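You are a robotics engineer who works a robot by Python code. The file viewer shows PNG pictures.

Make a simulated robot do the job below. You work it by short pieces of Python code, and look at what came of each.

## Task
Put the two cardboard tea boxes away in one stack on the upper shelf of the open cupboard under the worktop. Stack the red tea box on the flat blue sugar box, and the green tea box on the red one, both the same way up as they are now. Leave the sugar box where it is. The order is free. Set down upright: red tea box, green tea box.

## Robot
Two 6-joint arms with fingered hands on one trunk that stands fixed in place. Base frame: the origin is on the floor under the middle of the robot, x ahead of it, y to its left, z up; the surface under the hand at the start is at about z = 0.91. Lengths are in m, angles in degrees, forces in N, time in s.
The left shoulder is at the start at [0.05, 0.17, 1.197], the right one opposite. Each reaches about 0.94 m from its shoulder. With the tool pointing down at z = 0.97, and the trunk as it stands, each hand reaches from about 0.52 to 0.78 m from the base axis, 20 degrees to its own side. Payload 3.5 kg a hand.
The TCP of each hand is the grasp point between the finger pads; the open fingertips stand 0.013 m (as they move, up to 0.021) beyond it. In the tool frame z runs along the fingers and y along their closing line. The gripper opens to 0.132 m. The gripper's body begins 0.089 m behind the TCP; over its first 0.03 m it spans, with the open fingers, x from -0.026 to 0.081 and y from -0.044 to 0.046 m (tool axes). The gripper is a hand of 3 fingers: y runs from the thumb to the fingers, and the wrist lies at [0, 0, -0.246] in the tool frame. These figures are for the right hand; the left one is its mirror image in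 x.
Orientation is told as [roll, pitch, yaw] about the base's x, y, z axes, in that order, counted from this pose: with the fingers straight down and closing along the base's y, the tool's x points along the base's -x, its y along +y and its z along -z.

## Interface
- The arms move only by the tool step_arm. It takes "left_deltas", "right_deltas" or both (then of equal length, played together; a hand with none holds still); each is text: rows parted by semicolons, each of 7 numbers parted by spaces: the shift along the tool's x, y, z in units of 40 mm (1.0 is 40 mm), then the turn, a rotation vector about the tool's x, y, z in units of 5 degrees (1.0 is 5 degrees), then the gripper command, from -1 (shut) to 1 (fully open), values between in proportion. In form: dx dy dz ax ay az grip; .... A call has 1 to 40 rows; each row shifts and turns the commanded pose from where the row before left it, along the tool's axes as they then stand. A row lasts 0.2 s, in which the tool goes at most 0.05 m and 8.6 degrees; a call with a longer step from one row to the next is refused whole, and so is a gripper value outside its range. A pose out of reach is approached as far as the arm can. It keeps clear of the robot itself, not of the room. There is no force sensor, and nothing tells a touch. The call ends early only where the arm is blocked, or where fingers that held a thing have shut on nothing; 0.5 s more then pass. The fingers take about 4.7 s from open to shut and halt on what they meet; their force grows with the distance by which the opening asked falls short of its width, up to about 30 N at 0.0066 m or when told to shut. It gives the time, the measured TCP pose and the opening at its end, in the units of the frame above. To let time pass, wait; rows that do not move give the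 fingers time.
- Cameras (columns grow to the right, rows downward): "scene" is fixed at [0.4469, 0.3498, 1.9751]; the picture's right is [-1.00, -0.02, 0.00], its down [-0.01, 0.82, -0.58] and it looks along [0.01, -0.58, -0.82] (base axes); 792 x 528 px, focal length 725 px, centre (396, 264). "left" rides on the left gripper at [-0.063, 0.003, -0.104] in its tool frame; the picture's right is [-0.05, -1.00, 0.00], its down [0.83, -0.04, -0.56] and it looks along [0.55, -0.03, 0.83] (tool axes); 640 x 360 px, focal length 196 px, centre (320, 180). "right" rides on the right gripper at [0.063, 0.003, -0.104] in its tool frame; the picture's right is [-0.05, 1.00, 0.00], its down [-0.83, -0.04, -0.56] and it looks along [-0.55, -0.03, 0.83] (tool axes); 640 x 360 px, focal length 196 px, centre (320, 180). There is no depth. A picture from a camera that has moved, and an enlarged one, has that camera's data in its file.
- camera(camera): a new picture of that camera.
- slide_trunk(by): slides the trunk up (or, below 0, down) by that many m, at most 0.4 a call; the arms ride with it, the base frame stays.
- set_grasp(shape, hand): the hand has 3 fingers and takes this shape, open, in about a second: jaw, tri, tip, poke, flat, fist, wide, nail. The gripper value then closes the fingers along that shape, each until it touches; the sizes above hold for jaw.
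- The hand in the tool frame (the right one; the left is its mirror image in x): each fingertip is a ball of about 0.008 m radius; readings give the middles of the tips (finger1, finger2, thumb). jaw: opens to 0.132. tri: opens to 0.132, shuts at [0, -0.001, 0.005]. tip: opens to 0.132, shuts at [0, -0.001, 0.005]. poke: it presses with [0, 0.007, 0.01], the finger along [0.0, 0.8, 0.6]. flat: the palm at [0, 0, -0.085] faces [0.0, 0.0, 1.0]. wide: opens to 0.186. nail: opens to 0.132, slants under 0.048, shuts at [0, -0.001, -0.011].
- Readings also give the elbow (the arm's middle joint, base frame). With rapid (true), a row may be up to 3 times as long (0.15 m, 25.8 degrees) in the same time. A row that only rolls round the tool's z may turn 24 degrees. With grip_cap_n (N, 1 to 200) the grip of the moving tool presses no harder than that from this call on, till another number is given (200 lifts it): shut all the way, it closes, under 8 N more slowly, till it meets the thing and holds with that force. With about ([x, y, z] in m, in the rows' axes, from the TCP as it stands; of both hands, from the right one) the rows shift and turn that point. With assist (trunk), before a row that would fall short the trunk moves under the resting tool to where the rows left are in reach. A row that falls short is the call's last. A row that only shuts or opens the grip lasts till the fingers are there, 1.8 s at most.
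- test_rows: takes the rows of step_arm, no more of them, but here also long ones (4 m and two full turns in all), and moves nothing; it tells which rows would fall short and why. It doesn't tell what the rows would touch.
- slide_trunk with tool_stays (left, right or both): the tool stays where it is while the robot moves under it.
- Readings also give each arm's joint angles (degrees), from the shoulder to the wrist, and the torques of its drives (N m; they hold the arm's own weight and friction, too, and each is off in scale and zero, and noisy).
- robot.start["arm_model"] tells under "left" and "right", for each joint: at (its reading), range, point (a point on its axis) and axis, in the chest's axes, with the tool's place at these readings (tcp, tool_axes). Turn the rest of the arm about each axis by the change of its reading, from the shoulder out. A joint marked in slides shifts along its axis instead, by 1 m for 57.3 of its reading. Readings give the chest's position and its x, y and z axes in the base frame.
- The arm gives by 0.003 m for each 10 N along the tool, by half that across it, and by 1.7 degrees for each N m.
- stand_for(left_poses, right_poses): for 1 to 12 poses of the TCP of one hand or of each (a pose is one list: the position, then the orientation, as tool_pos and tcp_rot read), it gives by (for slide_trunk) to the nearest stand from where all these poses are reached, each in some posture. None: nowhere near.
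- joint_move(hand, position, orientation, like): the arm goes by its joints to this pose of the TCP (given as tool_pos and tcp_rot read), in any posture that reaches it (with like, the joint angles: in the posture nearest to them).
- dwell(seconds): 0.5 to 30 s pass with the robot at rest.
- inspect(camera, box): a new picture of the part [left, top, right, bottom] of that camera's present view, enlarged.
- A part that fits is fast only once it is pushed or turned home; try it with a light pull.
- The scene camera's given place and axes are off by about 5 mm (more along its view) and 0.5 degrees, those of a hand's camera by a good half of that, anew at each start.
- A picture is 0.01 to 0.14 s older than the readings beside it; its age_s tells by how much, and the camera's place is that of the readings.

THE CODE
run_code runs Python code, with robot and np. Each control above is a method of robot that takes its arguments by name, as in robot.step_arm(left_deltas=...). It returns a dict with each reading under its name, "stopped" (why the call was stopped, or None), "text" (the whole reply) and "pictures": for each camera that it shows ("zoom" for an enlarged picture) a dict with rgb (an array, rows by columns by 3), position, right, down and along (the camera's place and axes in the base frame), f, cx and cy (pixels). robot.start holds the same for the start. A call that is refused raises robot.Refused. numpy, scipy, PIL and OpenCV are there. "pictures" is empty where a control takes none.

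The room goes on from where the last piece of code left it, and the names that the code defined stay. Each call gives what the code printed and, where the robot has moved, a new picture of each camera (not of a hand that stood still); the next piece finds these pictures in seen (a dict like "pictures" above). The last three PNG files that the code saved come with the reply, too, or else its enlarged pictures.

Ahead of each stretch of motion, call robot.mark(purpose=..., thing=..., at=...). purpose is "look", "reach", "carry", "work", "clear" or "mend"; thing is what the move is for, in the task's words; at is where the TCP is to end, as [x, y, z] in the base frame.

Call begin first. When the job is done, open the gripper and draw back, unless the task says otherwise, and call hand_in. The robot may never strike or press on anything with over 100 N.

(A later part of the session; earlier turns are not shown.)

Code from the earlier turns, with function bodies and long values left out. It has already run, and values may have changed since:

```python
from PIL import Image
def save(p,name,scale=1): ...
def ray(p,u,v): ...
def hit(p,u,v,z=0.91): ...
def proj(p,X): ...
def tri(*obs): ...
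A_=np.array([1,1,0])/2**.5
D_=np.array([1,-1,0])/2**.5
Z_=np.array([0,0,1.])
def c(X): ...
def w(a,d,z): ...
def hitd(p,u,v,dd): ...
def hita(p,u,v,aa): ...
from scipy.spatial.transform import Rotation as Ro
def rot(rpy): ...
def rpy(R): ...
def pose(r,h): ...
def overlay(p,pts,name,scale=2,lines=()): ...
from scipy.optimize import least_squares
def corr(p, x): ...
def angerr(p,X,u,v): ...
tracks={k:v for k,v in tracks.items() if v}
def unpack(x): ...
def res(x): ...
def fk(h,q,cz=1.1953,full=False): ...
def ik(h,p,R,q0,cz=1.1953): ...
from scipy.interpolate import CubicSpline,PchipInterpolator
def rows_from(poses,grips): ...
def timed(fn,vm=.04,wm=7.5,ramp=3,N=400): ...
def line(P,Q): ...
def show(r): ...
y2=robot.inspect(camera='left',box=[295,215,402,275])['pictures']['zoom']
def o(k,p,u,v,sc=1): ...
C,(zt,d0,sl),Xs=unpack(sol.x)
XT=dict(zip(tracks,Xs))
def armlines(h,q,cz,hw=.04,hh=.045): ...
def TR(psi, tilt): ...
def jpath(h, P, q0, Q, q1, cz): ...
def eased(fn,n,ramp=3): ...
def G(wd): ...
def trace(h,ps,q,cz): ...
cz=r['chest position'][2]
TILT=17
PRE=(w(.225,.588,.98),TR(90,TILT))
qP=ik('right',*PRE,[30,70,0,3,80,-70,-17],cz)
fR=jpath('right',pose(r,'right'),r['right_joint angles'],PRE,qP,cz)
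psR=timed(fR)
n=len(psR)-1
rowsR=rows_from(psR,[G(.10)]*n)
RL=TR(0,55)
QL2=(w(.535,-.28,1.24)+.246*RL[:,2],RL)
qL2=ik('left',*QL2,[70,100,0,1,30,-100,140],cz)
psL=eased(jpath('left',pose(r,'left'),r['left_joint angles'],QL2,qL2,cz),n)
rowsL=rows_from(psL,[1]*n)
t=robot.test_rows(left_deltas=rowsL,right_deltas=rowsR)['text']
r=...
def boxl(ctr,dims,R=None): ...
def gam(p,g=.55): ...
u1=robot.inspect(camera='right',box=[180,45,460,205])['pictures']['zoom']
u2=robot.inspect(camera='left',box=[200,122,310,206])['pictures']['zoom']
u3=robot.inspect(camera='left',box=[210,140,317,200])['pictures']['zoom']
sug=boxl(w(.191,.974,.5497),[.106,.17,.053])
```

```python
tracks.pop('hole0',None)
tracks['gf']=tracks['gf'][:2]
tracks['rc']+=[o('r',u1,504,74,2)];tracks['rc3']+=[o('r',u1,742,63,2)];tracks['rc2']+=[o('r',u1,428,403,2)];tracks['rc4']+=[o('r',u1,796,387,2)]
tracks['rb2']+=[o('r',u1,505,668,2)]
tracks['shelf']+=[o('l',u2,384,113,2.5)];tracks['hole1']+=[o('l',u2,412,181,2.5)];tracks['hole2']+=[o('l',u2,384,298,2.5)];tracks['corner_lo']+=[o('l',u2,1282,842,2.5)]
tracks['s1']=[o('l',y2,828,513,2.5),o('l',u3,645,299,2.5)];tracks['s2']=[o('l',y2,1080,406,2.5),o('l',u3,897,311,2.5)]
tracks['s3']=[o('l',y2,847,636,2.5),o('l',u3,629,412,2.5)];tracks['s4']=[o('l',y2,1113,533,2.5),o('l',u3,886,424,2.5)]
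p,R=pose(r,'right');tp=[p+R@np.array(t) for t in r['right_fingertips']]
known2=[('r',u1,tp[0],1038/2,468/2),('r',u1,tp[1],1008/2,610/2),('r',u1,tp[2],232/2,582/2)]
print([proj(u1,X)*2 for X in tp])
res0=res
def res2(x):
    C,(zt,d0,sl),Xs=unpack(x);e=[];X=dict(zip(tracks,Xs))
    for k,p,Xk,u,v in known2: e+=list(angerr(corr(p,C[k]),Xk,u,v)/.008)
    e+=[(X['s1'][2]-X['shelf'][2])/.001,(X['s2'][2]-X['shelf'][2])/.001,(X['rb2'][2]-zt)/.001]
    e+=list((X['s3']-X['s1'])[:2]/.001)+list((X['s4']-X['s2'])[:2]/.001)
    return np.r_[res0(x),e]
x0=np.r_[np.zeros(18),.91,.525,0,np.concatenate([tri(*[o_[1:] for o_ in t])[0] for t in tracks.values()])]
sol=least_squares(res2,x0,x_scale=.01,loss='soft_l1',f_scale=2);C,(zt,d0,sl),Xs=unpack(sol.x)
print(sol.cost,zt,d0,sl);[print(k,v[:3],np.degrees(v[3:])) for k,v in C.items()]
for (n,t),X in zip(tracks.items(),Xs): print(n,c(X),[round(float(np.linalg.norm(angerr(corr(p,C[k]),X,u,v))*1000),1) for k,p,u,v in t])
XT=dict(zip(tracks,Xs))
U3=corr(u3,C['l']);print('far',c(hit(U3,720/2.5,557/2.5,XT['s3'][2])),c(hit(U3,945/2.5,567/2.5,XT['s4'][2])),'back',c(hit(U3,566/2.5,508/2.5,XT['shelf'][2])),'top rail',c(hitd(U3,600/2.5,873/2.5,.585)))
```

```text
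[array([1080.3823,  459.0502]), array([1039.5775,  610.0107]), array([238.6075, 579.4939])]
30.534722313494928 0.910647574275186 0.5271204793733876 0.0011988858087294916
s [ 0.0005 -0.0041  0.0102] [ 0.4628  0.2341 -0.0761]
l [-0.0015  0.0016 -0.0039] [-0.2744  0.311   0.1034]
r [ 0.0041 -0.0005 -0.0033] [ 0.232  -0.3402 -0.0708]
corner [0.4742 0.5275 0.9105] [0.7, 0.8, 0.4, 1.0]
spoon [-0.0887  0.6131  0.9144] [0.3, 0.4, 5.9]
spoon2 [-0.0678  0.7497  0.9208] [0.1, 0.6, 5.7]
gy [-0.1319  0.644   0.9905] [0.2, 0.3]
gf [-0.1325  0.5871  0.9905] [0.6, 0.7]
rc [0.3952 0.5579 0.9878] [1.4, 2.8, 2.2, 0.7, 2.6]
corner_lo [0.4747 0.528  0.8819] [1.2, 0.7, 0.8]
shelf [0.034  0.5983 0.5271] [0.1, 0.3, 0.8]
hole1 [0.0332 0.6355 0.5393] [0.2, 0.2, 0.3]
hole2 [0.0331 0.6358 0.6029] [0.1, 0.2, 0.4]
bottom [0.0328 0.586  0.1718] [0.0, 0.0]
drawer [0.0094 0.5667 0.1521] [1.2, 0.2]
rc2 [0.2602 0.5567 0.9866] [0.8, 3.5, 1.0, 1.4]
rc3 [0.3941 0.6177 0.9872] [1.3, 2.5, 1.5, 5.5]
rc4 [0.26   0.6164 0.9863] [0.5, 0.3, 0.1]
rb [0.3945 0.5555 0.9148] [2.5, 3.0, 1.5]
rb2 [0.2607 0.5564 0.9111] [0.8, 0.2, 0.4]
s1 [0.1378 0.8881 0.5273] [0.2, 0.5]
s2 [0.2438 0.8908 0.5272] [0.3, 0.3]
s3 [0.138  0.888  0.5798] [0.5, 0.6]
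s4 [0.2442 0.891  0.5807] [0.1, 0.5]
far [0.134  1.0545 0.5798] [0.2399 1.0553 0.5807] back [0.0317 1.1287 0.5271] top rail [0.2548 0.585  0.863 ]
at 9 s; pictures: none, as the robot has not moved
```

```python
GR=(w(.317,.586,.953),TR(89.6,TILT))
ps=timed(line(pose(r,'right'),GR),vm=.025,ramp=2);n=len(ps)-1
rows=rows_from(ps,list(np.linspace(G(.097),G(.085),n)))+'; 0 0 0 0 0 0 -1'
robot.mark(purpose='reach',thing='red tea box',at=GR[0].round(3).tolist())
r=robot.step_arm(right_deltas=rows,grip_cap_n=12);show(r);print(r['right_fingertips']);print(r['text'][:300])
```

```text
stopped None t 12.3 chest [-0.0003, 0.0001, 1.1962]
left [ 0.5356 -0.1383  1.0374] [-0.5, 34.9, 134.4] 0.1319 [72.0, 95.8, 0.0, 0.5, 32.8, -109.9, 160.1] [0.06, 8.52, -0.52, 3.53, 0.63, -0.61, -0.03]
right [0.3164 0.5872 0.9541] [0.3, 72.9, -135.1] 0.0595 [23.8, 69.7, 0.0, 4.1, 80.2, -64.5, -14.9] [-0.58, 9.59, -0.05, -8.49, 0.86, -0.17, 0.1]
[[0.0118, 0.0365, 0.0048], [-0.012, 0.0372, 0.0047], [-0.0001, -0.041, 0.0045]]
clock: 12.3
left_tool_pos: [0.2809, 0.4765, 1.0374]
left_tcp_rot: [-0.5, 34.9, 134.4]
left_width: 0.1319
left_shape: jaw
left_fingertips: [[-0.012, 0.0731, 0.0051], [0.0123, 0.0739, 0.0052], [0.0, -0.0751, 0.0042]]
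left_joint angles: [72.0, 95.8, 0.0, 0.5, 32.8, -109.9, 160.1]
left_joint torques: [0
at 12 s; pictures: scene, right
```

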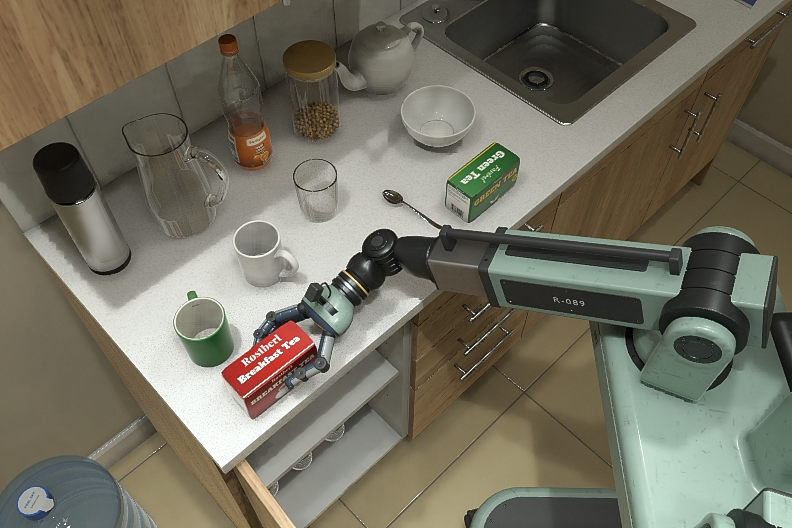

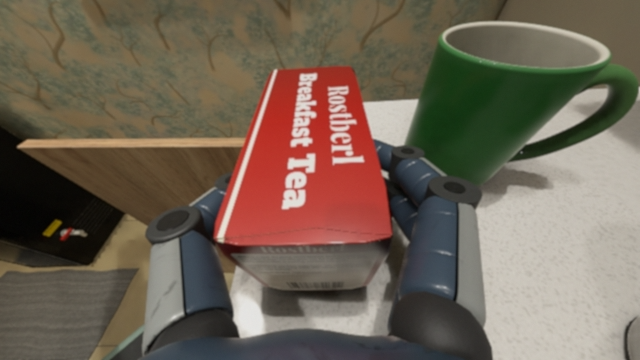

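```python
rG=r;RG=seen['right']
g1=robot.inspect(camera='right',box=[120,55,520,300])['pictures']['zoom']
cz=r['chest position'][2]
SH=fk('right',r['right_joint angles'],cz,True)[2][1]
def sph(P,SH):
    v=c(P[0]-.246*P[1][:,2]-SH);z=c(P[1][:,2]);rho=np.linalg.norm(v)
    return np.array([np.degrees(np.arctan2(v[0],v[1])),rho,np.degrees(np.arcsin(v[2]/rho)),np.degrees(np.arctan2(z[0],z[1])),np.degrees(np.arcsin(-z[2]))])
def unsph(x,SH):
    f,e=np.radians(x[0]),np.radians(x[2]);R=TR(x[3],x[4])
    return SH+x[1]*w(np.sin(f)*np.cos(e),np.cos(f)*np.cos(e),np.sin(e))+.246*R[:,2],R
def sppath(P,W,us,SH):
    W=np.array([sph(P,SH)]+list(W));f=PchipInterpolator(us,W);rv=Ro.from_matrix(unsph(W[0],SH)[1].T@P[1]).as_rotvec()
    def fn(u):
        p,R=unsph(f(u),SH);return p,R@Ro.from_rotvec(rv*max(0,1-4*u)).as_matrix()
    return fn
P=pose(r,'right');print(sph(P,SH))
fn=sppath(P,[(22,.488,-17.9,89.9,17),(35,.455,-17,82,17),(55,.437,-17,55,17),(75,.433,-17,15,17),(87,.433,-17,-10,17)],[0,.1,.3,.55,.82,1],SH)
ps=timed(fn,vm=lambda u:.016+.024*min(1,u*4),wm=6);n=len(ps)-1
qe=trace('right',ps,r['right_joint angles'],cz)
rows=rows_from(ps,[-1]*n)
print(n,robot.test_rows(right_deltas=rows)['text'])
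for sg in(1,-1): print(sg,robot.test_rows(right_deltas=rows+('; 0 0 0 0 0 %d -1'%(4*sg))*4)['text'])
```

```text
[ 21.1829   0.4905 -20.2251  89.5861  17.0998]
tcp [0.316 0.587 0.954] wr [0.081 0.585 1.026] z [ 0.96  0.01 -0.29] y_z 0.00 [ 24.  70.   0.   4.  80. -64. -15.]
tcp [0.317 0.588 0.958] wr [0.082 0.587 1.03 ] z [ 0.96  0.   -0.29] y_z 0.00 [ 24.  70.   0.   4.  80. -65. -14.]
tcp [0.32  0.589 0.968] wr [0.085 0.588 1.04 ] z [ 0.96  0.   -0.29] y_z 0.00 [ 24.  71.   0.   4.  79. -65. -13.]
tcp [0.337 0.58  0.979] wr [0.102 0.576 1.051] z [ 0.96  0.02 -0.29] y_z 0.00 [ 21.  72.   0.   4.  80. -62. -11.]
tcp [0.365 0.564 0.986] wr [0.13  0.549 1.058] z [ 0.95  0.06 -0.29] y_z 0.00 [ 16.  73.   0.   3.  81. -55.  -9.]
tcp [0.398 0.545 0.991] wr [0.165 0.512 1.063] z [ 0.95  0.14 -0.29] y_z 0.00 [ 10.  73.   0.   2.  83. -45.  -7.]
tcp [0.423 0.538 0.993] wr [0.194 0.481 1.065] z [ 0.93  0.23 -0.29] y_z -0.00 [  4.  73.   0.   2.  85. -34.  -5.]
tcp [0.437 0.535 0.994] wr [0.215 0.455 1.066] z [ 0.9   0.32 -0.29] y_z 0.00 [ -0.  73.   0.   1.  86. -24.  -4.]
tcp [0.445 0.534 0.995] wr [0.233 0.432 1.067] z [ 0.86  0.41 -0.29] y_z -0.00 [ -4.  73.   0.   1.  88. -15.  -2.]
tcp [0.449 0.532 0.996] wr [0.249 0.409 1.068] z [ 0.82  0.5  -0.29] y_z 0.00 [-8. 73.  0.  1. 89. -5. -1.]
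tcp [0.45  0.53  0.996] wr [0.263 0.387 1.068] z [ 0.76  0.58 -0.29] y_z 0.00 [-11.  73.   0.   1.  91.   4.   1.]
tcp [0.446 0.528 0.997] wr [0.274 0.367 1.069] z [ 0.7   0.66 -0.29] y_z 0.00 [-15.  73.   0.   1.  92.  12.   2.]
tcp [0.438 0.525 0.997] wr [0.284 0.347 1.069] z [ 0.63  0.72 -0.29] y_z 0.00 [-18.  73.   0.   1.  93.  21.   3.]
tcp [0.428 0.521 0.997] wr [0.293 0.328 1.069] z [ 0.55  0.78 -0.29] y_z -0.00 [-21.  73.   0.   1.  95.  29.   5.]
tcp [0.415 0.515 0.997] wr [0.3   0.31  1.069] z [ 0.47  0.83 -0.29] y_z 0.00 [-23.  73.   0.   1.  96.  37.   6.]
tcp [0.4   0.507 0.997] wr [0.307 0.291 1.069] z [ 0.38  0.88 -0.29] y_z 0.00 [-26.  73.   0.   1.  97.  45.   7.]
tcp [0.383 0.496 0.997] wr [0.313 0.272 1.069] z [ 0.29  0.91 -0.29] y_z 0.00 [-29.  73.   0.   1.  99.  54.   9.]
tcp [0.365 0.482 0.997] wr [0.318 0.252 1.069] z [ 0.19  0.94 -0.29] y_z 0.00 [-32.  73.   0.   1. 101.  62.  11.]
tcp [0.346 0.466 0.997] wr [0.322 0.232 1.069] z [ 0.1   0.95 -0.29] y_z 0.00 [-35.  73.   0.   1. 102.  70.  12.]
tcp [0.325 0.447 0.997] wr [0.325 0.212 1.069] z [-0.    0.96 -0.29] y_z 0.00 [-37.  73.   0.   1. 104.  78.  14.]
tcp [0.305 0.428 0.997] wr [0.327 0.194 1.069] z [-0.09  0.95 -0.29] y_z 0.00 [-40.  73.   0.   1. 106.  85.  16.]
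tcp [0.293 0.415 0.997] wr [0.328 0.183 1.069] z [-0.14  0.95 -0.29] y_z 0.00 [-41.  73.   0.   1. 108.  90.  18.]
tcp [0.288 0.41  0.997] wr [0.328 0.178 1.069] z [-0.17  0.94 -0.29] y_z 0.00 [-42.  73.   0.   1. 108.  92.  18.]
22 every row is in reach
right fingertips at the last pose, as now bent (base frame): [[0.467, -0.113, 1.008], [0.463, -0.107, 0.985], [0.529, -0.065, 0.997]]
1 every row is in reach
right fingertips at the last pose, as now bent (base frame): [[0.475, -0.091, 0.964], [0.494, -0.077, 0.96], [0.508, -0.094, 1.035]]
-1 every row is in reach
right fingertips at the last pose, as now bent (base frame): [[0.506, -0.095, 1.033], [0.486, -0.108, 1.029], [0.494, -0.074, 0.958]]
at 12 s; pictures: scene, 025_zoom.png
```

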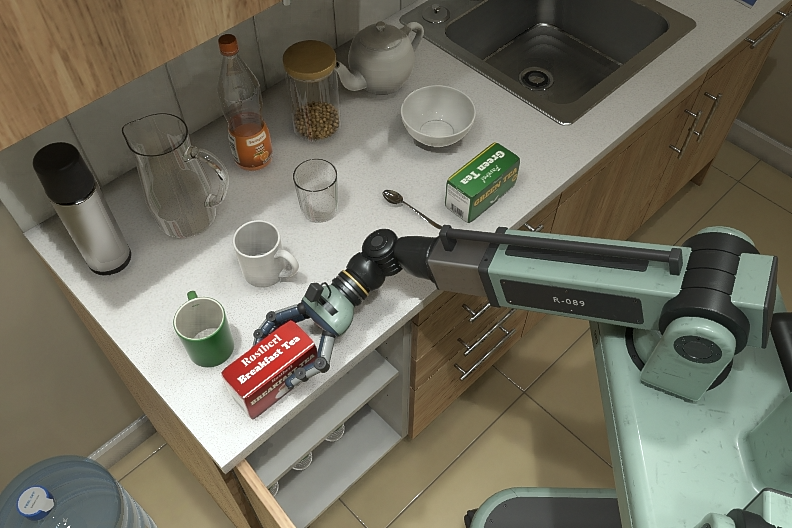

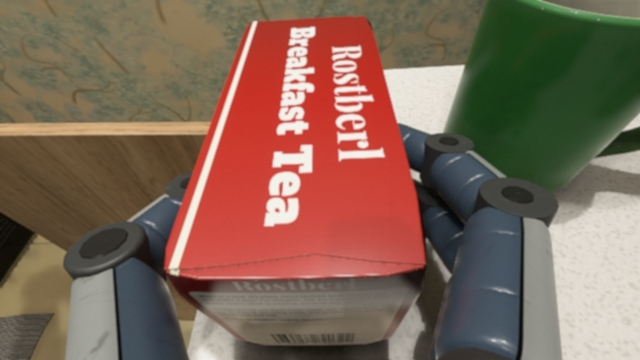

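```python
robot.mark(purpose='carry',thing='red tea box',at=ps[-1][0].round(3).tolist())
r=robot.step_arm(right_deltas=rows);show(r);print(r['right_fingertips'])
g2=robot.inspect(camera='right',box=[120,55,520,300])['pictures']['zoom']
```

```text
stopped None t 17.6 chest [0.0001, 0.0011, 1.1963]
left [ 0.5362 -0.1384  1.0379] [-0.5, 34.9, 134.5] 0.1319 [72.0, 95.8, 0.0, 0.5, 32.8, -109.9, 160.1] [-0.06, 8.46, -0.56, 3.83, 0.65, -0.62, -0.04]
right [0.2893 0.4084 0.9981] [-1.0, 73.0, 124.0] 0.06 [-42.2, 73.0, 0.0, 0.8, 108.2, 91.6, 18.7] [-0.63, 8.75, 0.05, -7.43, -1.21, 0.46, 0.12]
[[0.0114, 0.0365, 0.0049], [-0.0117, 0.0362, 0.0053], [-0.0001, -0.041, 0.0045]]
at 18 s; pictures: scene, right, 031_zoom.png
```

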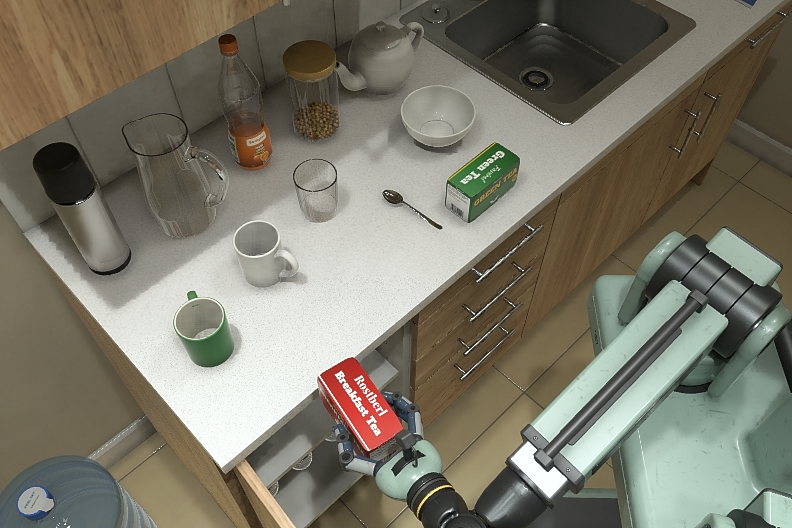

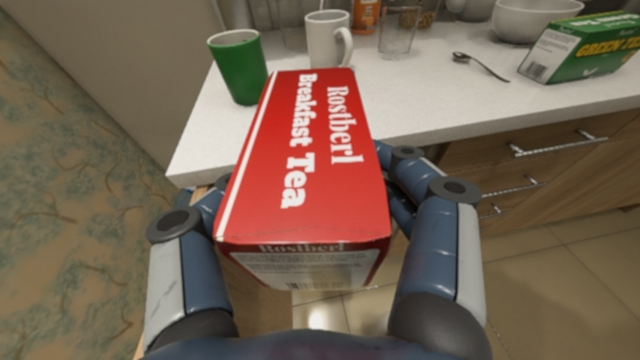

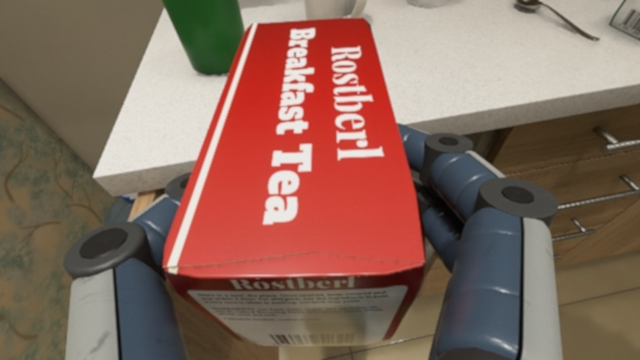

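```python
R3=seen['right']
g3=robot.inspect(camera='right',box=[440,0,640,112])['pictures']['zoom']
robot.mark(purpose='carry',thing='red tea box',at=(np.array(r['right_tool_pos'])-[0,0,.36]).round(3).tolist())
r=robot.slide_trunk(by=-0.36);show(r)
```

```text
stopped None t 22.4 chest [-0.0006, 0.0014, 0.8354]
left [ 0.5341 -0.1387  0.6785] [-0.5, 34.9, 134.5] 0.1319 [72.1, 96.1, 0.0, 0.4, 32.9, -110.1, 160.2] [0.08, 8.18, -0.58, 3.29, 0.6, -0.58, -0.08]
right [0.289  0.4082 0.6395] [-1.1, 73.2, 123.9] 0.06 [-42.1, 73.2, 0.0, 0.8, 108.2, 91.6, 18.4] [-1.33, 8.32, 0.25, -7.28, -1.24, 0.56, 0.18]
at 22 s; pictures: scene, right, left, 033_zoom.png
```

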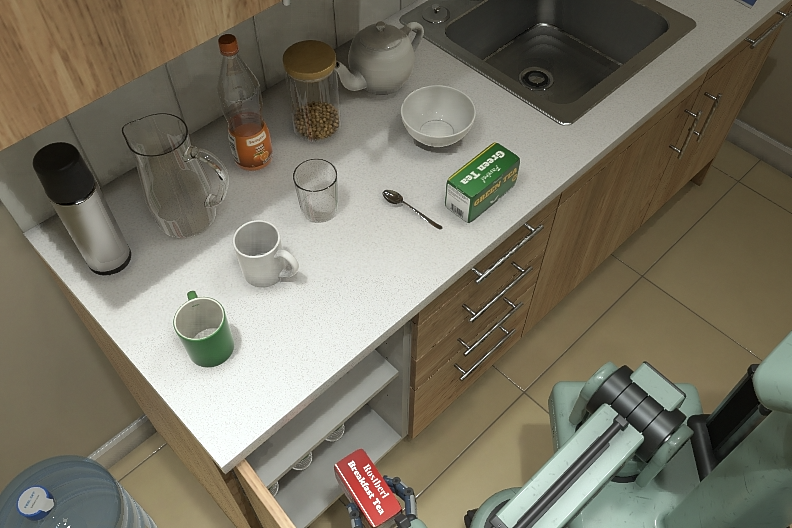

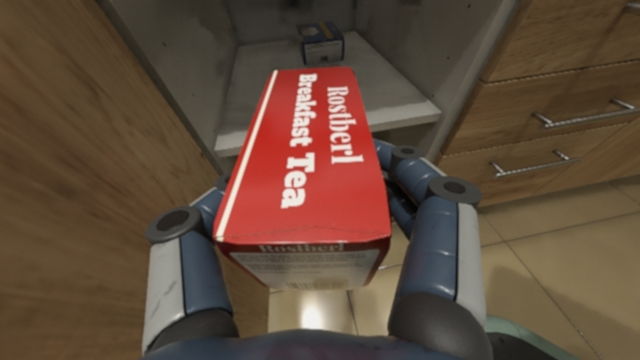

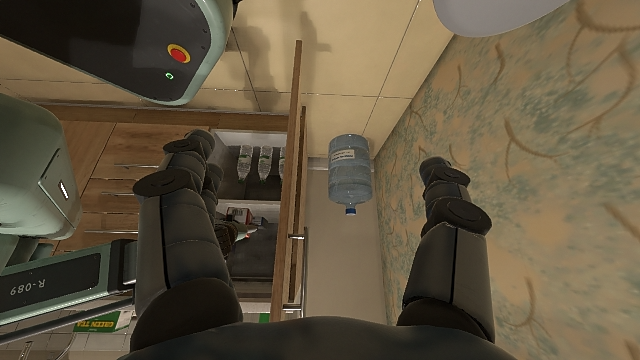

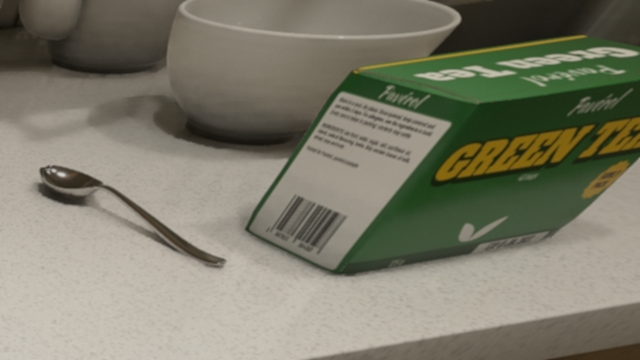

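```python
def yawR(psi): return Ro.from_euler('z',psi,degrees=True).as_matrix()@np.array([A_,D_,Z_]).T
SUG=w(.189,.972,.5537);sug=boxl(SUG,[.106,.166,.053],yawR(-1.4))
v1=robot.inspect(camera='right',box=[265,10,372,70])['pictures']['zoom']
overlay(gam(corr(v1,C['r'])),[],'a.png',2,sug)
v2=robot.inspect(camera='left',box=[195,190,302,250])['pictures']['zoom']
pg,Rg=pose(rG,'right')
Bp=Rg.T@(w(.3275,.585,.9487)-pg);BR=Rg.T@yawR(89.6)
def held(P): return P[0]+P[1]@Bp,P[1]@BR
hp,hR=held(pose(r,'right'))
overlay(gam(corr(v2,C['l'])),[],'b.png',2.5,sug+boxl(hp,[.06,.1345,.076],hR))
cz=r['chest position'][2]
Rp=TR(-1.4,17.1);PLACE=(w(.189,.972,.5802+.0381)-Rp@Bp,Rp);print(c(PLACE[0]))
def cpath(P,W,us):
    z=c(P[1][:,2]);x0=[*c(P[0]),np.degrees(np.arctan2(z[0],z[1])),np.degrees(np.arcsin(-z[2]))]
    f=PchipInterpolator(us,np.array([x0]+list(W)));rv=Ro.from_matrix(TR(*x0[3:]).T@P[1]).as_rotvec()
    def fn(u):
        x=f(u);return w(*x[:3]),TR(*x[3:])@Ro.from_rotvec(rv*(1-u)).as_matrix()
    return fn
pc=c(PLACE[0])
fn=cpath(pose(r,'right'),[(.245,.62,.642,-7,17.1),(.20,.83,.642,-3,17.1),(pc[0],pc[1],pc[2]+.012,-1.4,17.1)],[0,.38,.76,1])
ps=timed(fn,vm=lambda u:.04 if u<.7 else .028);n=len(ps)-1
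trace('right',ps,r['right_joint angles'],cz);rows=rows_from(ps,[-1]*n)
print(n,robot.test_rows(right_deltas=rows)['text'])
```

```text
[0.187  0.9608 0.6237]
tcp [0.289 0.408 0.64 ] wr [0.33  0.176 0.711] z [-0.17  0.94 -0.29] y_z -0.01 [-42.  73.   0.   1. 108.  92.  18.]
tcp [0.287 0.417 0.64 ] wr [0.327 0.185 0.711] z [-0.16  0.94 -0.29] y_z -0.01 [-41.  73.   0.   1. 108.  91.  18.]
tcp [0.283 0.438 0.64 ] wr [0.322 0.206 0.711] z [-0.16  0.94 -0.29] y_z -0.01 [-38.  73.   0.   0. 107.  88.  17.]
tcp [0.276 0.472 0.641] wr [0.313 0.24  0.712] z [-0.15  0.94 -0.29] y_z -0.00 [-33.  73.   0.   0. 106.  83.  16.]
tcp [0.268 0.51  0.641] wr [0.303 0.278 0.713] z [-0.14  0.95 -0.29] y_z -0.00 [-28.  73.   0.   0. 104.  77.  14.]
tcp [0.26  0.548 0.642] wr [0.293 0.315 0.714] z [-0.13  0.95 -0.29] y_z -0.00 [-22.  74.   0.   0. 103.  72.  12.]
tcp [0.252 0.586 0.642] wr [0.283 0.353 0.714] z [-0.13  0.95 -0.29] y_z -0.00 [-17.  74.   0.   1. 102.  66.  11.]
tcp [0.244 0.624 0.642] wr [0.273 0.39  0.714] z [-0.12  0.95 -0.29] y_z -0.00 [-12.  74.   0.   1. 101.  61.   9.]
tcp [0.236 0.661 0.642] wr [0.261 0.428 0.714] z [-0.1   0.95 -0.29] y_z -0.00 [ -7.  75.   0.   2. 101.  56.   7.]
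tcp [0.227 0.699 0.642] wr [0.249 0.465 0.714] z [-0.09  0.95 -0.29] y_z -0.00 [ -2.  75.   0.   3. 100.  51.   6.]
tcp [0.218 0.736 0.642] wr [0.237 0.502 0.714] z [-0.08  0.95 -0.29] y_z -0.00 [  2.  76.   0.   4. 100.  46.   4.]
tcp [0.21  0.774 0.642] wr [0.226 0.54  0.714] z [-0.07  0.95 -0.29] y_z -0.00 [  6.  76.   0.   5. 100.  42.   2.]
tcp [0.203 0.808 0.642] wr [0.217 0.573 0.714] z [-0.06  0.95 -0.29] y_z -0.00 [  9.  77.   0.   6. 101.  38.  -0.]
tcp [0.199 0.835 0.642] wr [0.211 0.6   0.714] z [-0.05  0.95 -0.29] y_z -0.00 [ 11.  77.   0.   7. 102.  36.  -2.]
tcp [0.196 0.861 0.641] wr [0.207 0.627 0.714] z [-0.04  0.95 -0.29] y_z -0.00 [ 13.  78.   0.   8. 102.  34.  -3.]
tcp [0.193 0.888 0.64 ] wr [0.202 0.653 0.713] z [-0.04  0.96 -0.29] y_z -0.00 [ 15.  78.   0.  10. 103.  32.  -5.]
tcp [0.19  0.915 0.639] wr [0.198 0.68  0.711] z [-0.03  0.96 -0.29] y_z -0.00 [ 17.  78.   0.  11. 104.  30.  -6.]
tcp [0.188 0.939 0.637] wr [0.195 0.704 0.709] z [-0.03  0.96 -0.29] y_z -0.00 [ 18.  78.   0.  12. 105.  28.  -7.]
tcp [0.187 0.955 0.636] wr [0.193 0.719 0.708] z [-0.02  0.96 -0.29] y_z -0.00 [ 19.  79.   0.  13. 105.  27.  -8.]
tcp [0.187 0.961 0.636] wr [0.193 0.726 0.708] z [-0.02  0.96 -0.29] y_z 0.00 [ 19.  79.   0.  13. 105.  27.  -9.]
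19 every row is in reach
right fingertips at the last pose, as now bent (base frame): [[0.79, -0.578, 0.642], [0.785, -0.573, 0.619], [0.843, -0.522, 0.63]]
at 22 s; pictures: scene, a.png, b.png
```

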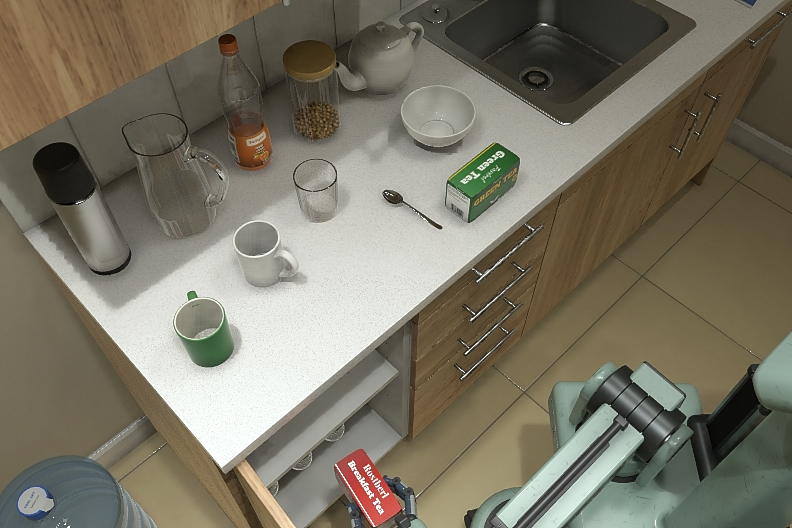

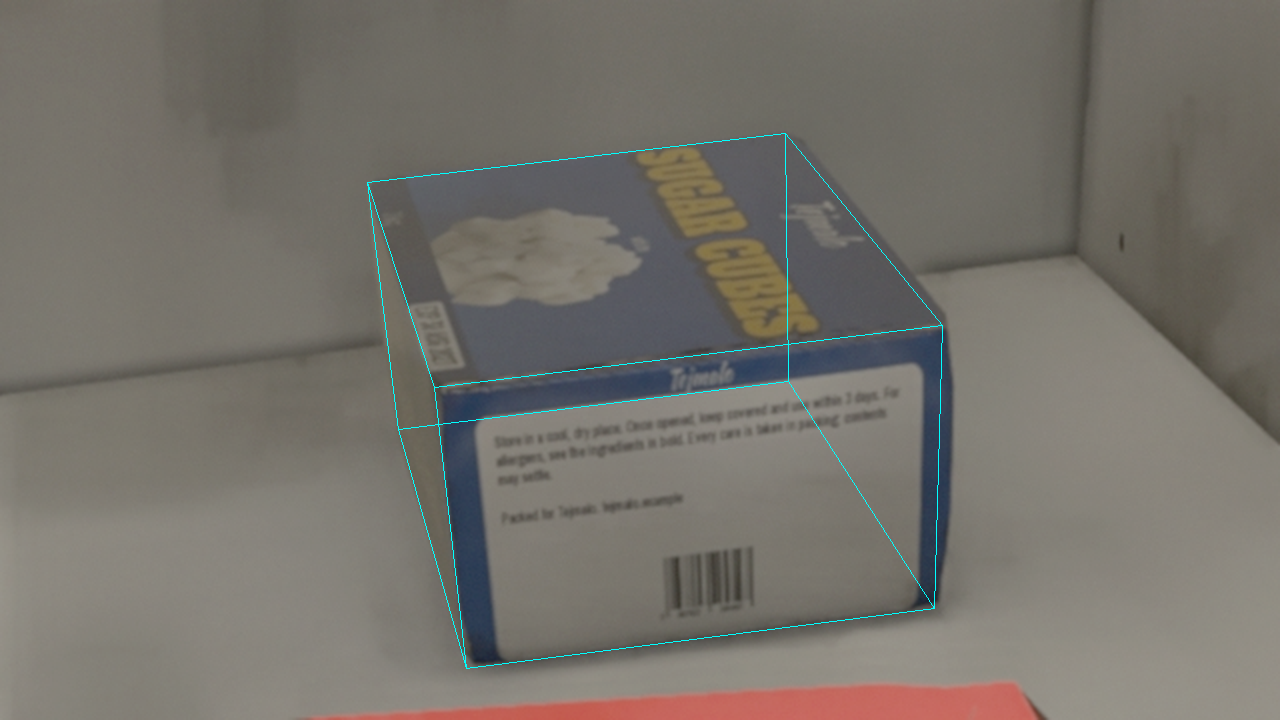

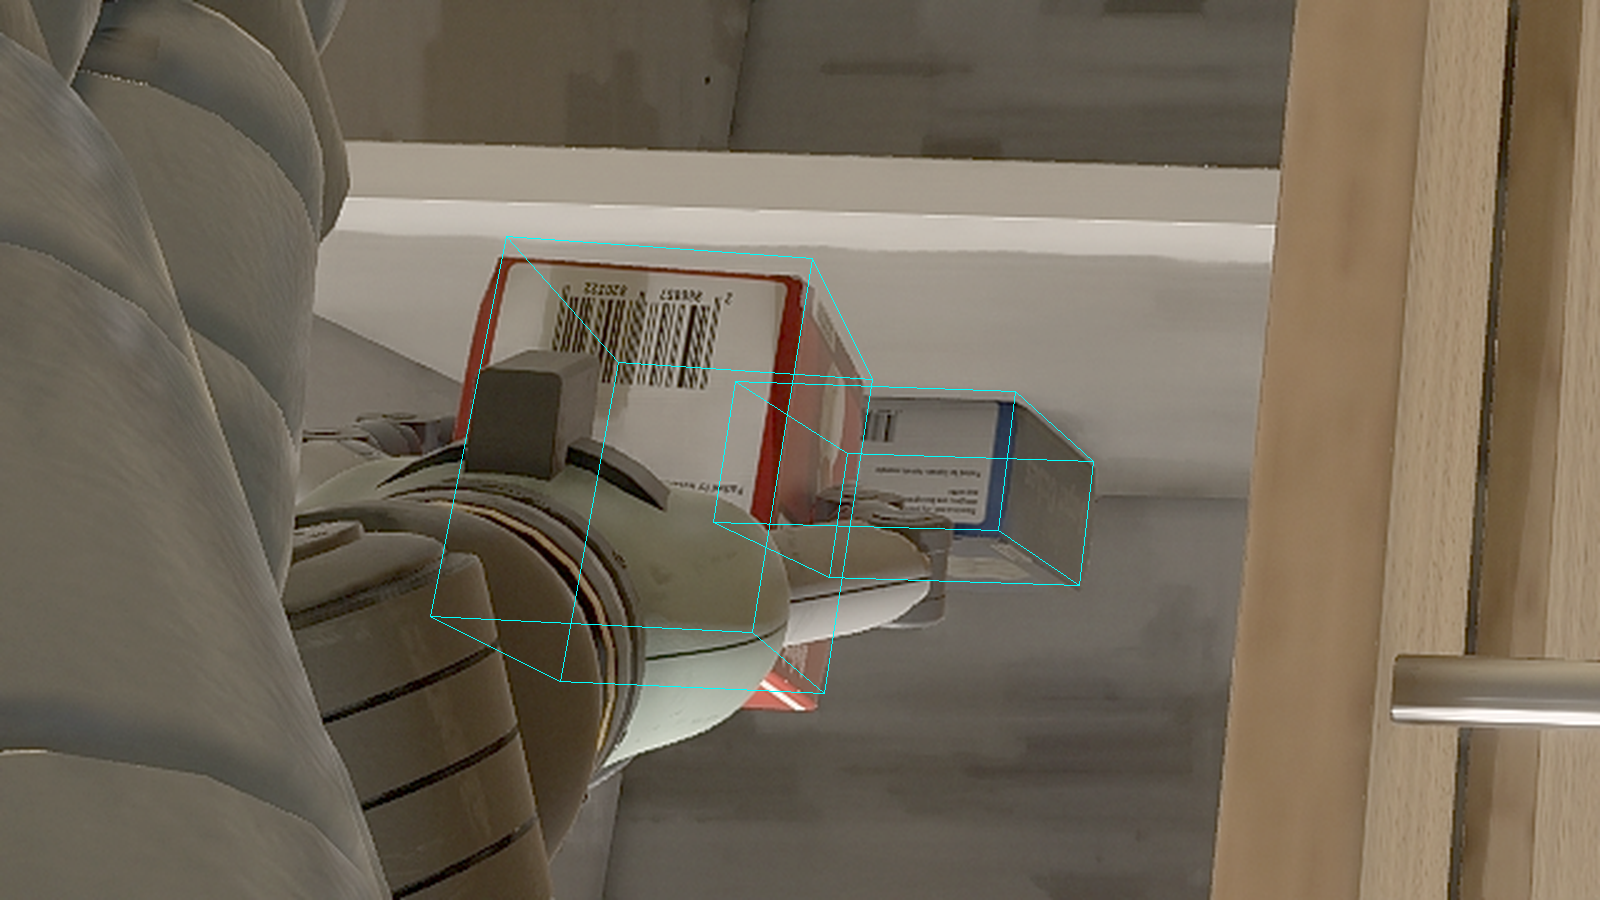

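```python
fn=cpath(pose(r,'right'),[(.256,.62,.641,-7,17.1),(.203,.83,.641,-3,17.1),(pc[0],pc[1],pc[2]+.010,-1.6,17.1)],[0,.38,.76,1])
ps=timed(fn,vm=lambda u:.04 if u<.7 else .028);n=len(ps)-1;rows=rows_from(ps,[-1]*n)
t=robot.test_rows(right_deltas=rows)['text'];print(t)
if t.startswith('every row'):
    robot.mark(purpose='carry',thing='red tea box',at=PLACE[0].round(3).tolist())
    r=robot.step_arm(right_deltas=rows);show(r)
    v3=robot.inspect(camera='left',box=[195,190,302,250])['pictures']['zoom']
    hp,hR=held(pose(r,'right'));print(c(hp),hR[2])
    overlay(gam(corr(v3,C['l'])),[],'a.png',2.5,sug+boxl(hp,[.06,.1345,.076],hR))
    def crop(p,box,name,sc=6,g=.5):
        im=Image.fromarray(gam(p,g)['rgb'].astype(np.uint8)).crop(box);im.resize((im.width*sc,im.height*sc),Image.BICUBIC).save(name)
    crop(v3,(260,140,460,300),'b.png')
    v4=robot.camera(camera='right')['pictures']['right']
    overlay(gam(corr(v4,C['r'])),[],'c.png',2.5,sug+boxl(hp,[.06,.1345,.076],hR))
```

```text
every row is in reach
right fingertips at the last pose, as now bent (base frame): [[0.79, -0.579, 0.64], [0.785, -0.573, 0.617], [0.843, -0.523, 0.628]]
stopped None t 27.4 chest [-0.0003, 0.0009, 0.8354]
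left [ 0.5344 -0.1376  0.6772] [-0.5, 34.9, 134.4] 0.1319 [72.1, 96.0, 0.0, 0.4, 32.8, -110.0, 160.2] [0.03, 8.37, -0.47, 3.62, 0.63, -0.64, -0.02]
right [0.1865 0.9612 0.6298] [1.1, 72.4, 134.2] 0.06 [19.0, 78.4, 0.0, 13.1, 105.8, 27.6, -9.0] [-1.14, 14.82, 0.43, -5.75, -0.65, -0.11, 0.13]
[0.1883 0.9723 0.6243] [-0.0043 -0.0087  1.    ]
at 27 s; pictures: scene, right, a.png, b.png, c.png
```

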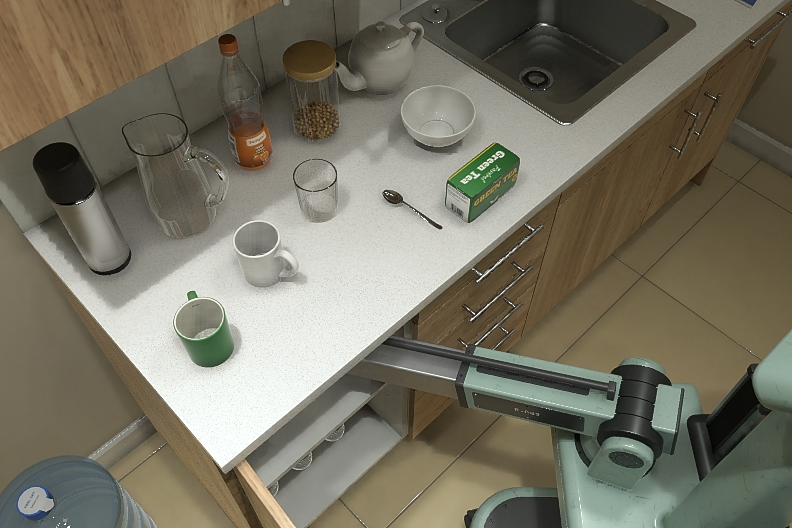

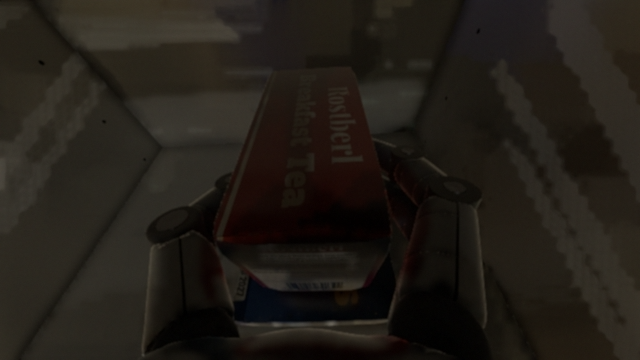

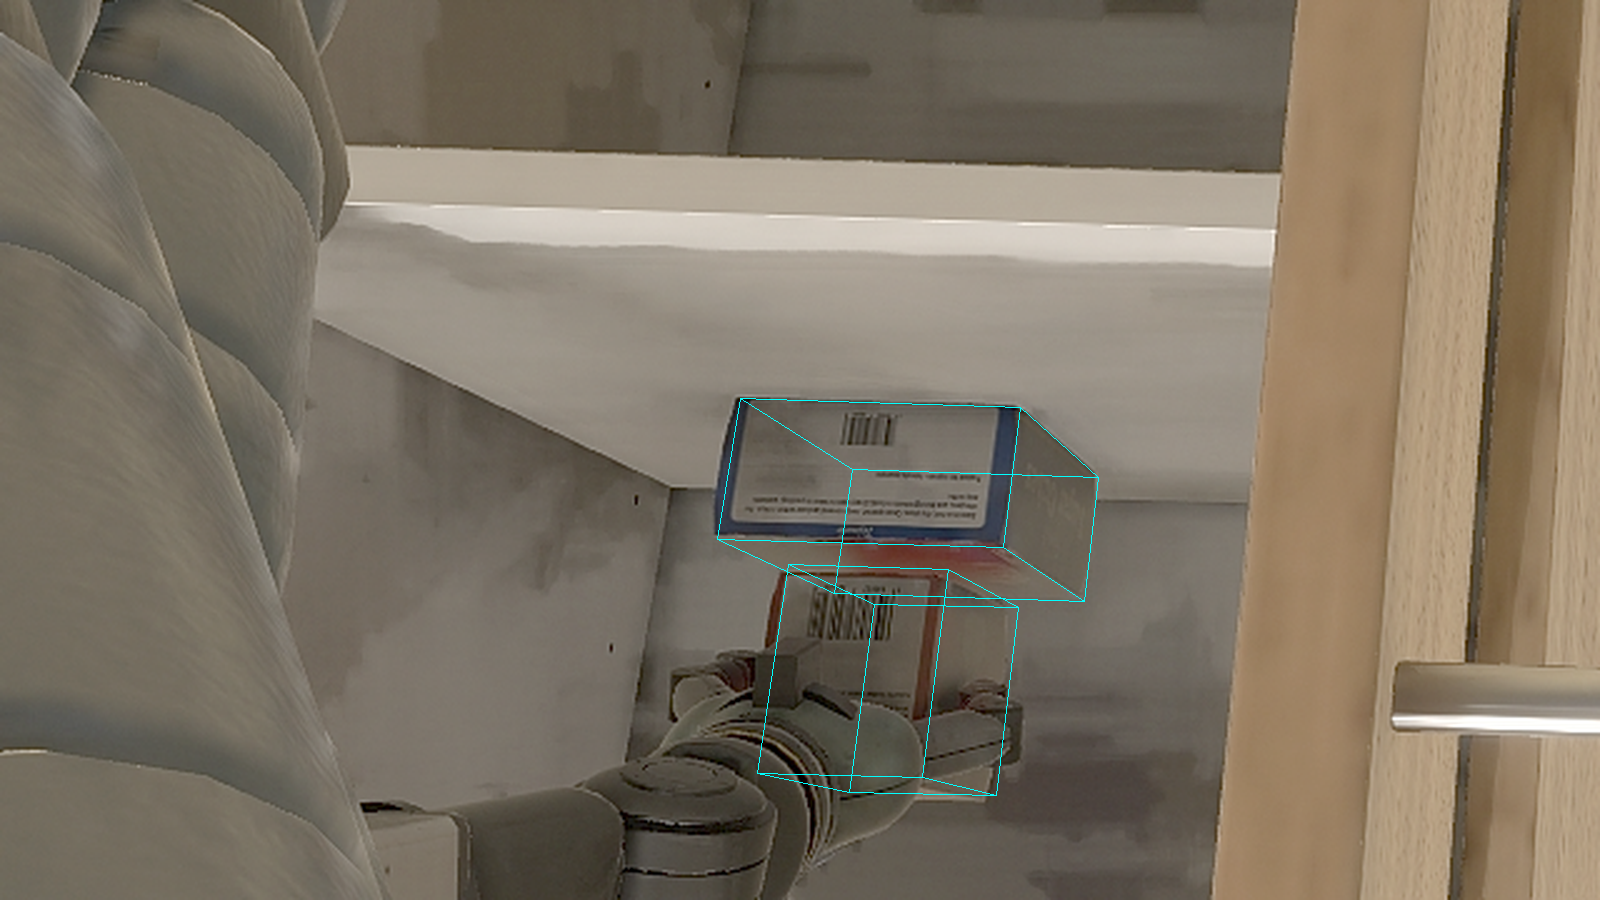

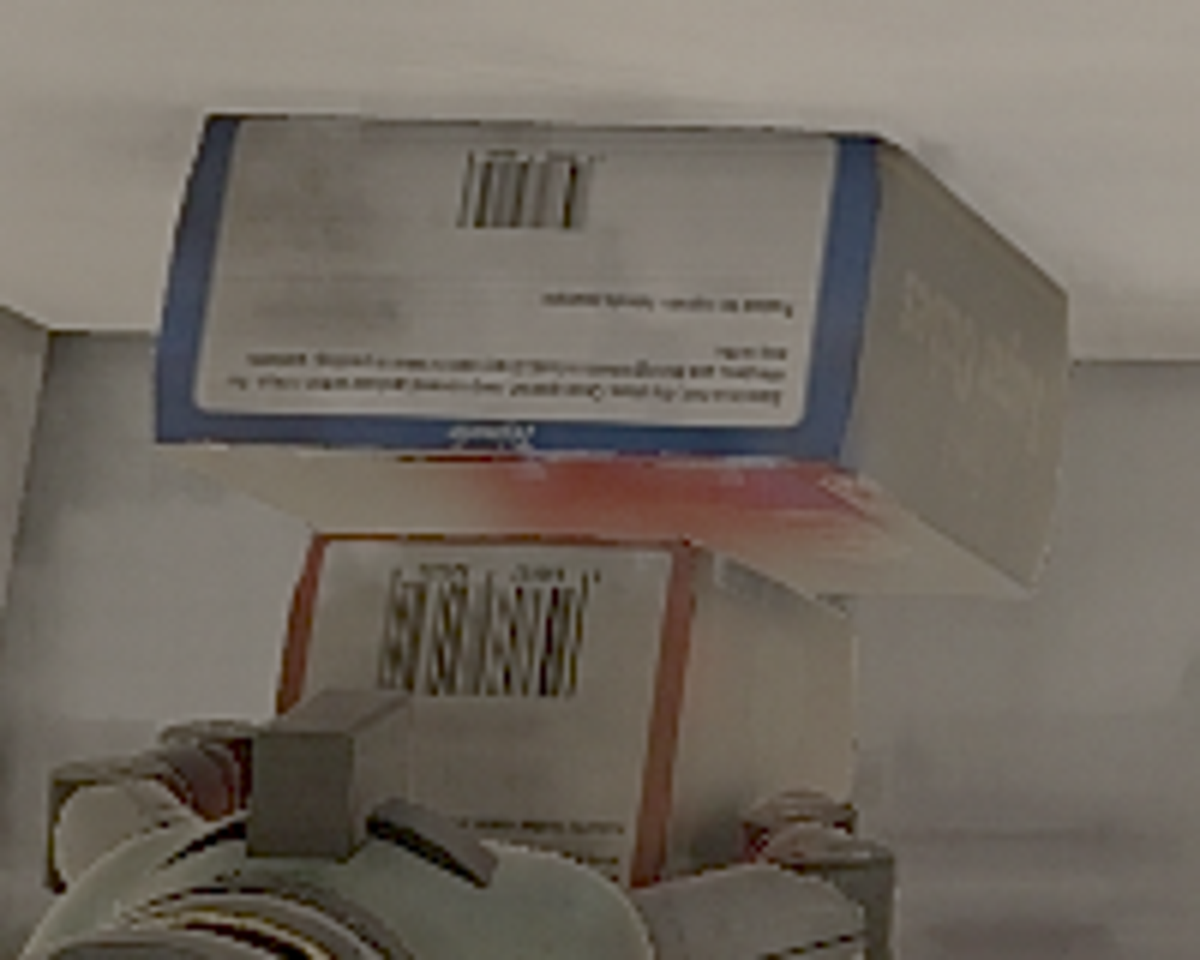

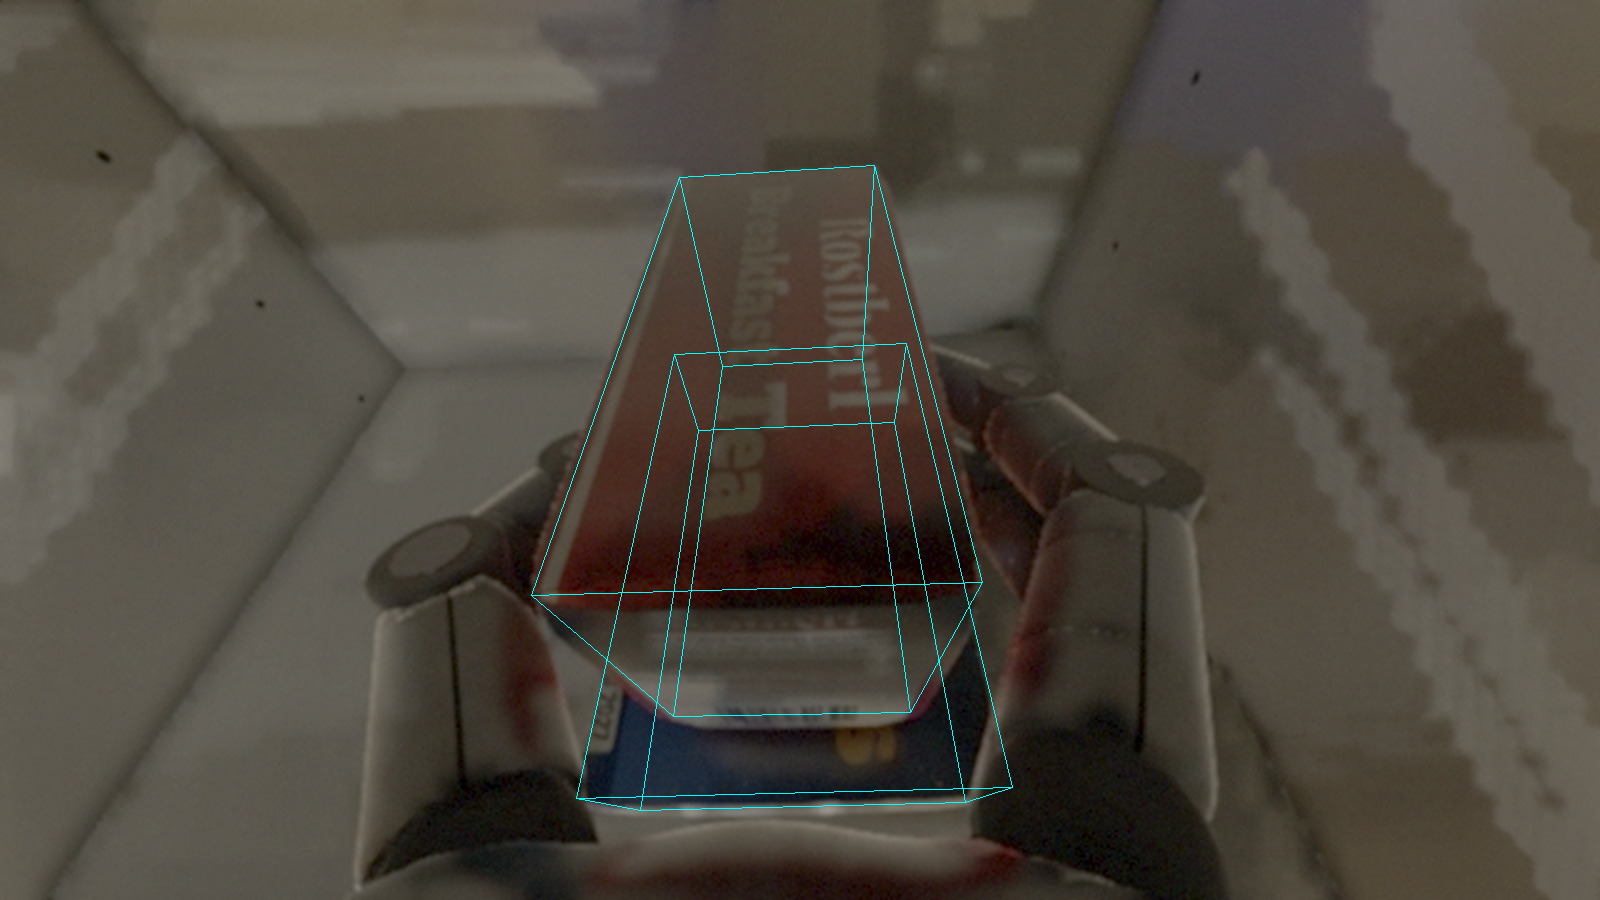

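```python
P=pose(r,'right')
def pitch(R,deg): # nose up
    return R@Ro.from_rotvec([0,np.radians(deg),0]).as_matrix()
Q=(P[0]+w(.001,0,-.0095),pitch(P[1],1.2));print(c(Q[1][:,2]),c(P[1][:,2]))
f=line(P,Q);ps=[f(u) for u in (0,.45,.8,1)]
r=robot.step_arm(right_deltas=rows_from(ps,[-1]*3));show(r)
v5=robot.inspect(camera='left',box=[195,190,302,250])['pictures']['zoom'];crop(v5,(260,140,460,300),'b.png')
```

```text
[-0.0326  0.9588 -0.2823] [-0.0325  0.9527 -0.3023]
stopped None t 28.5 chest [-0.0005, 0.001, 0.8355]
left [ 0.5343 -0.1377  0.6772] [-0.5, 34.9, 134.4] 0.1319 [72.1, 95.9, 0.0, 0.4, 32.8, -110.0, 160.1] [0.03, 8.16, -0.53, 3.24, 0.6, -0.6, -0.04]
right [0.187  0.9616 0.6219] [0.8, 73.9, 133.9] 0.06 [18.8, 77.1, 0.0, 13.2, 100.1, 27.3, -3.1] [-1.67, 10.72, 0.35, -5.54, -0.26, -0.19, 0.14]
at 28 s; pictures: scene, right, b.png
```

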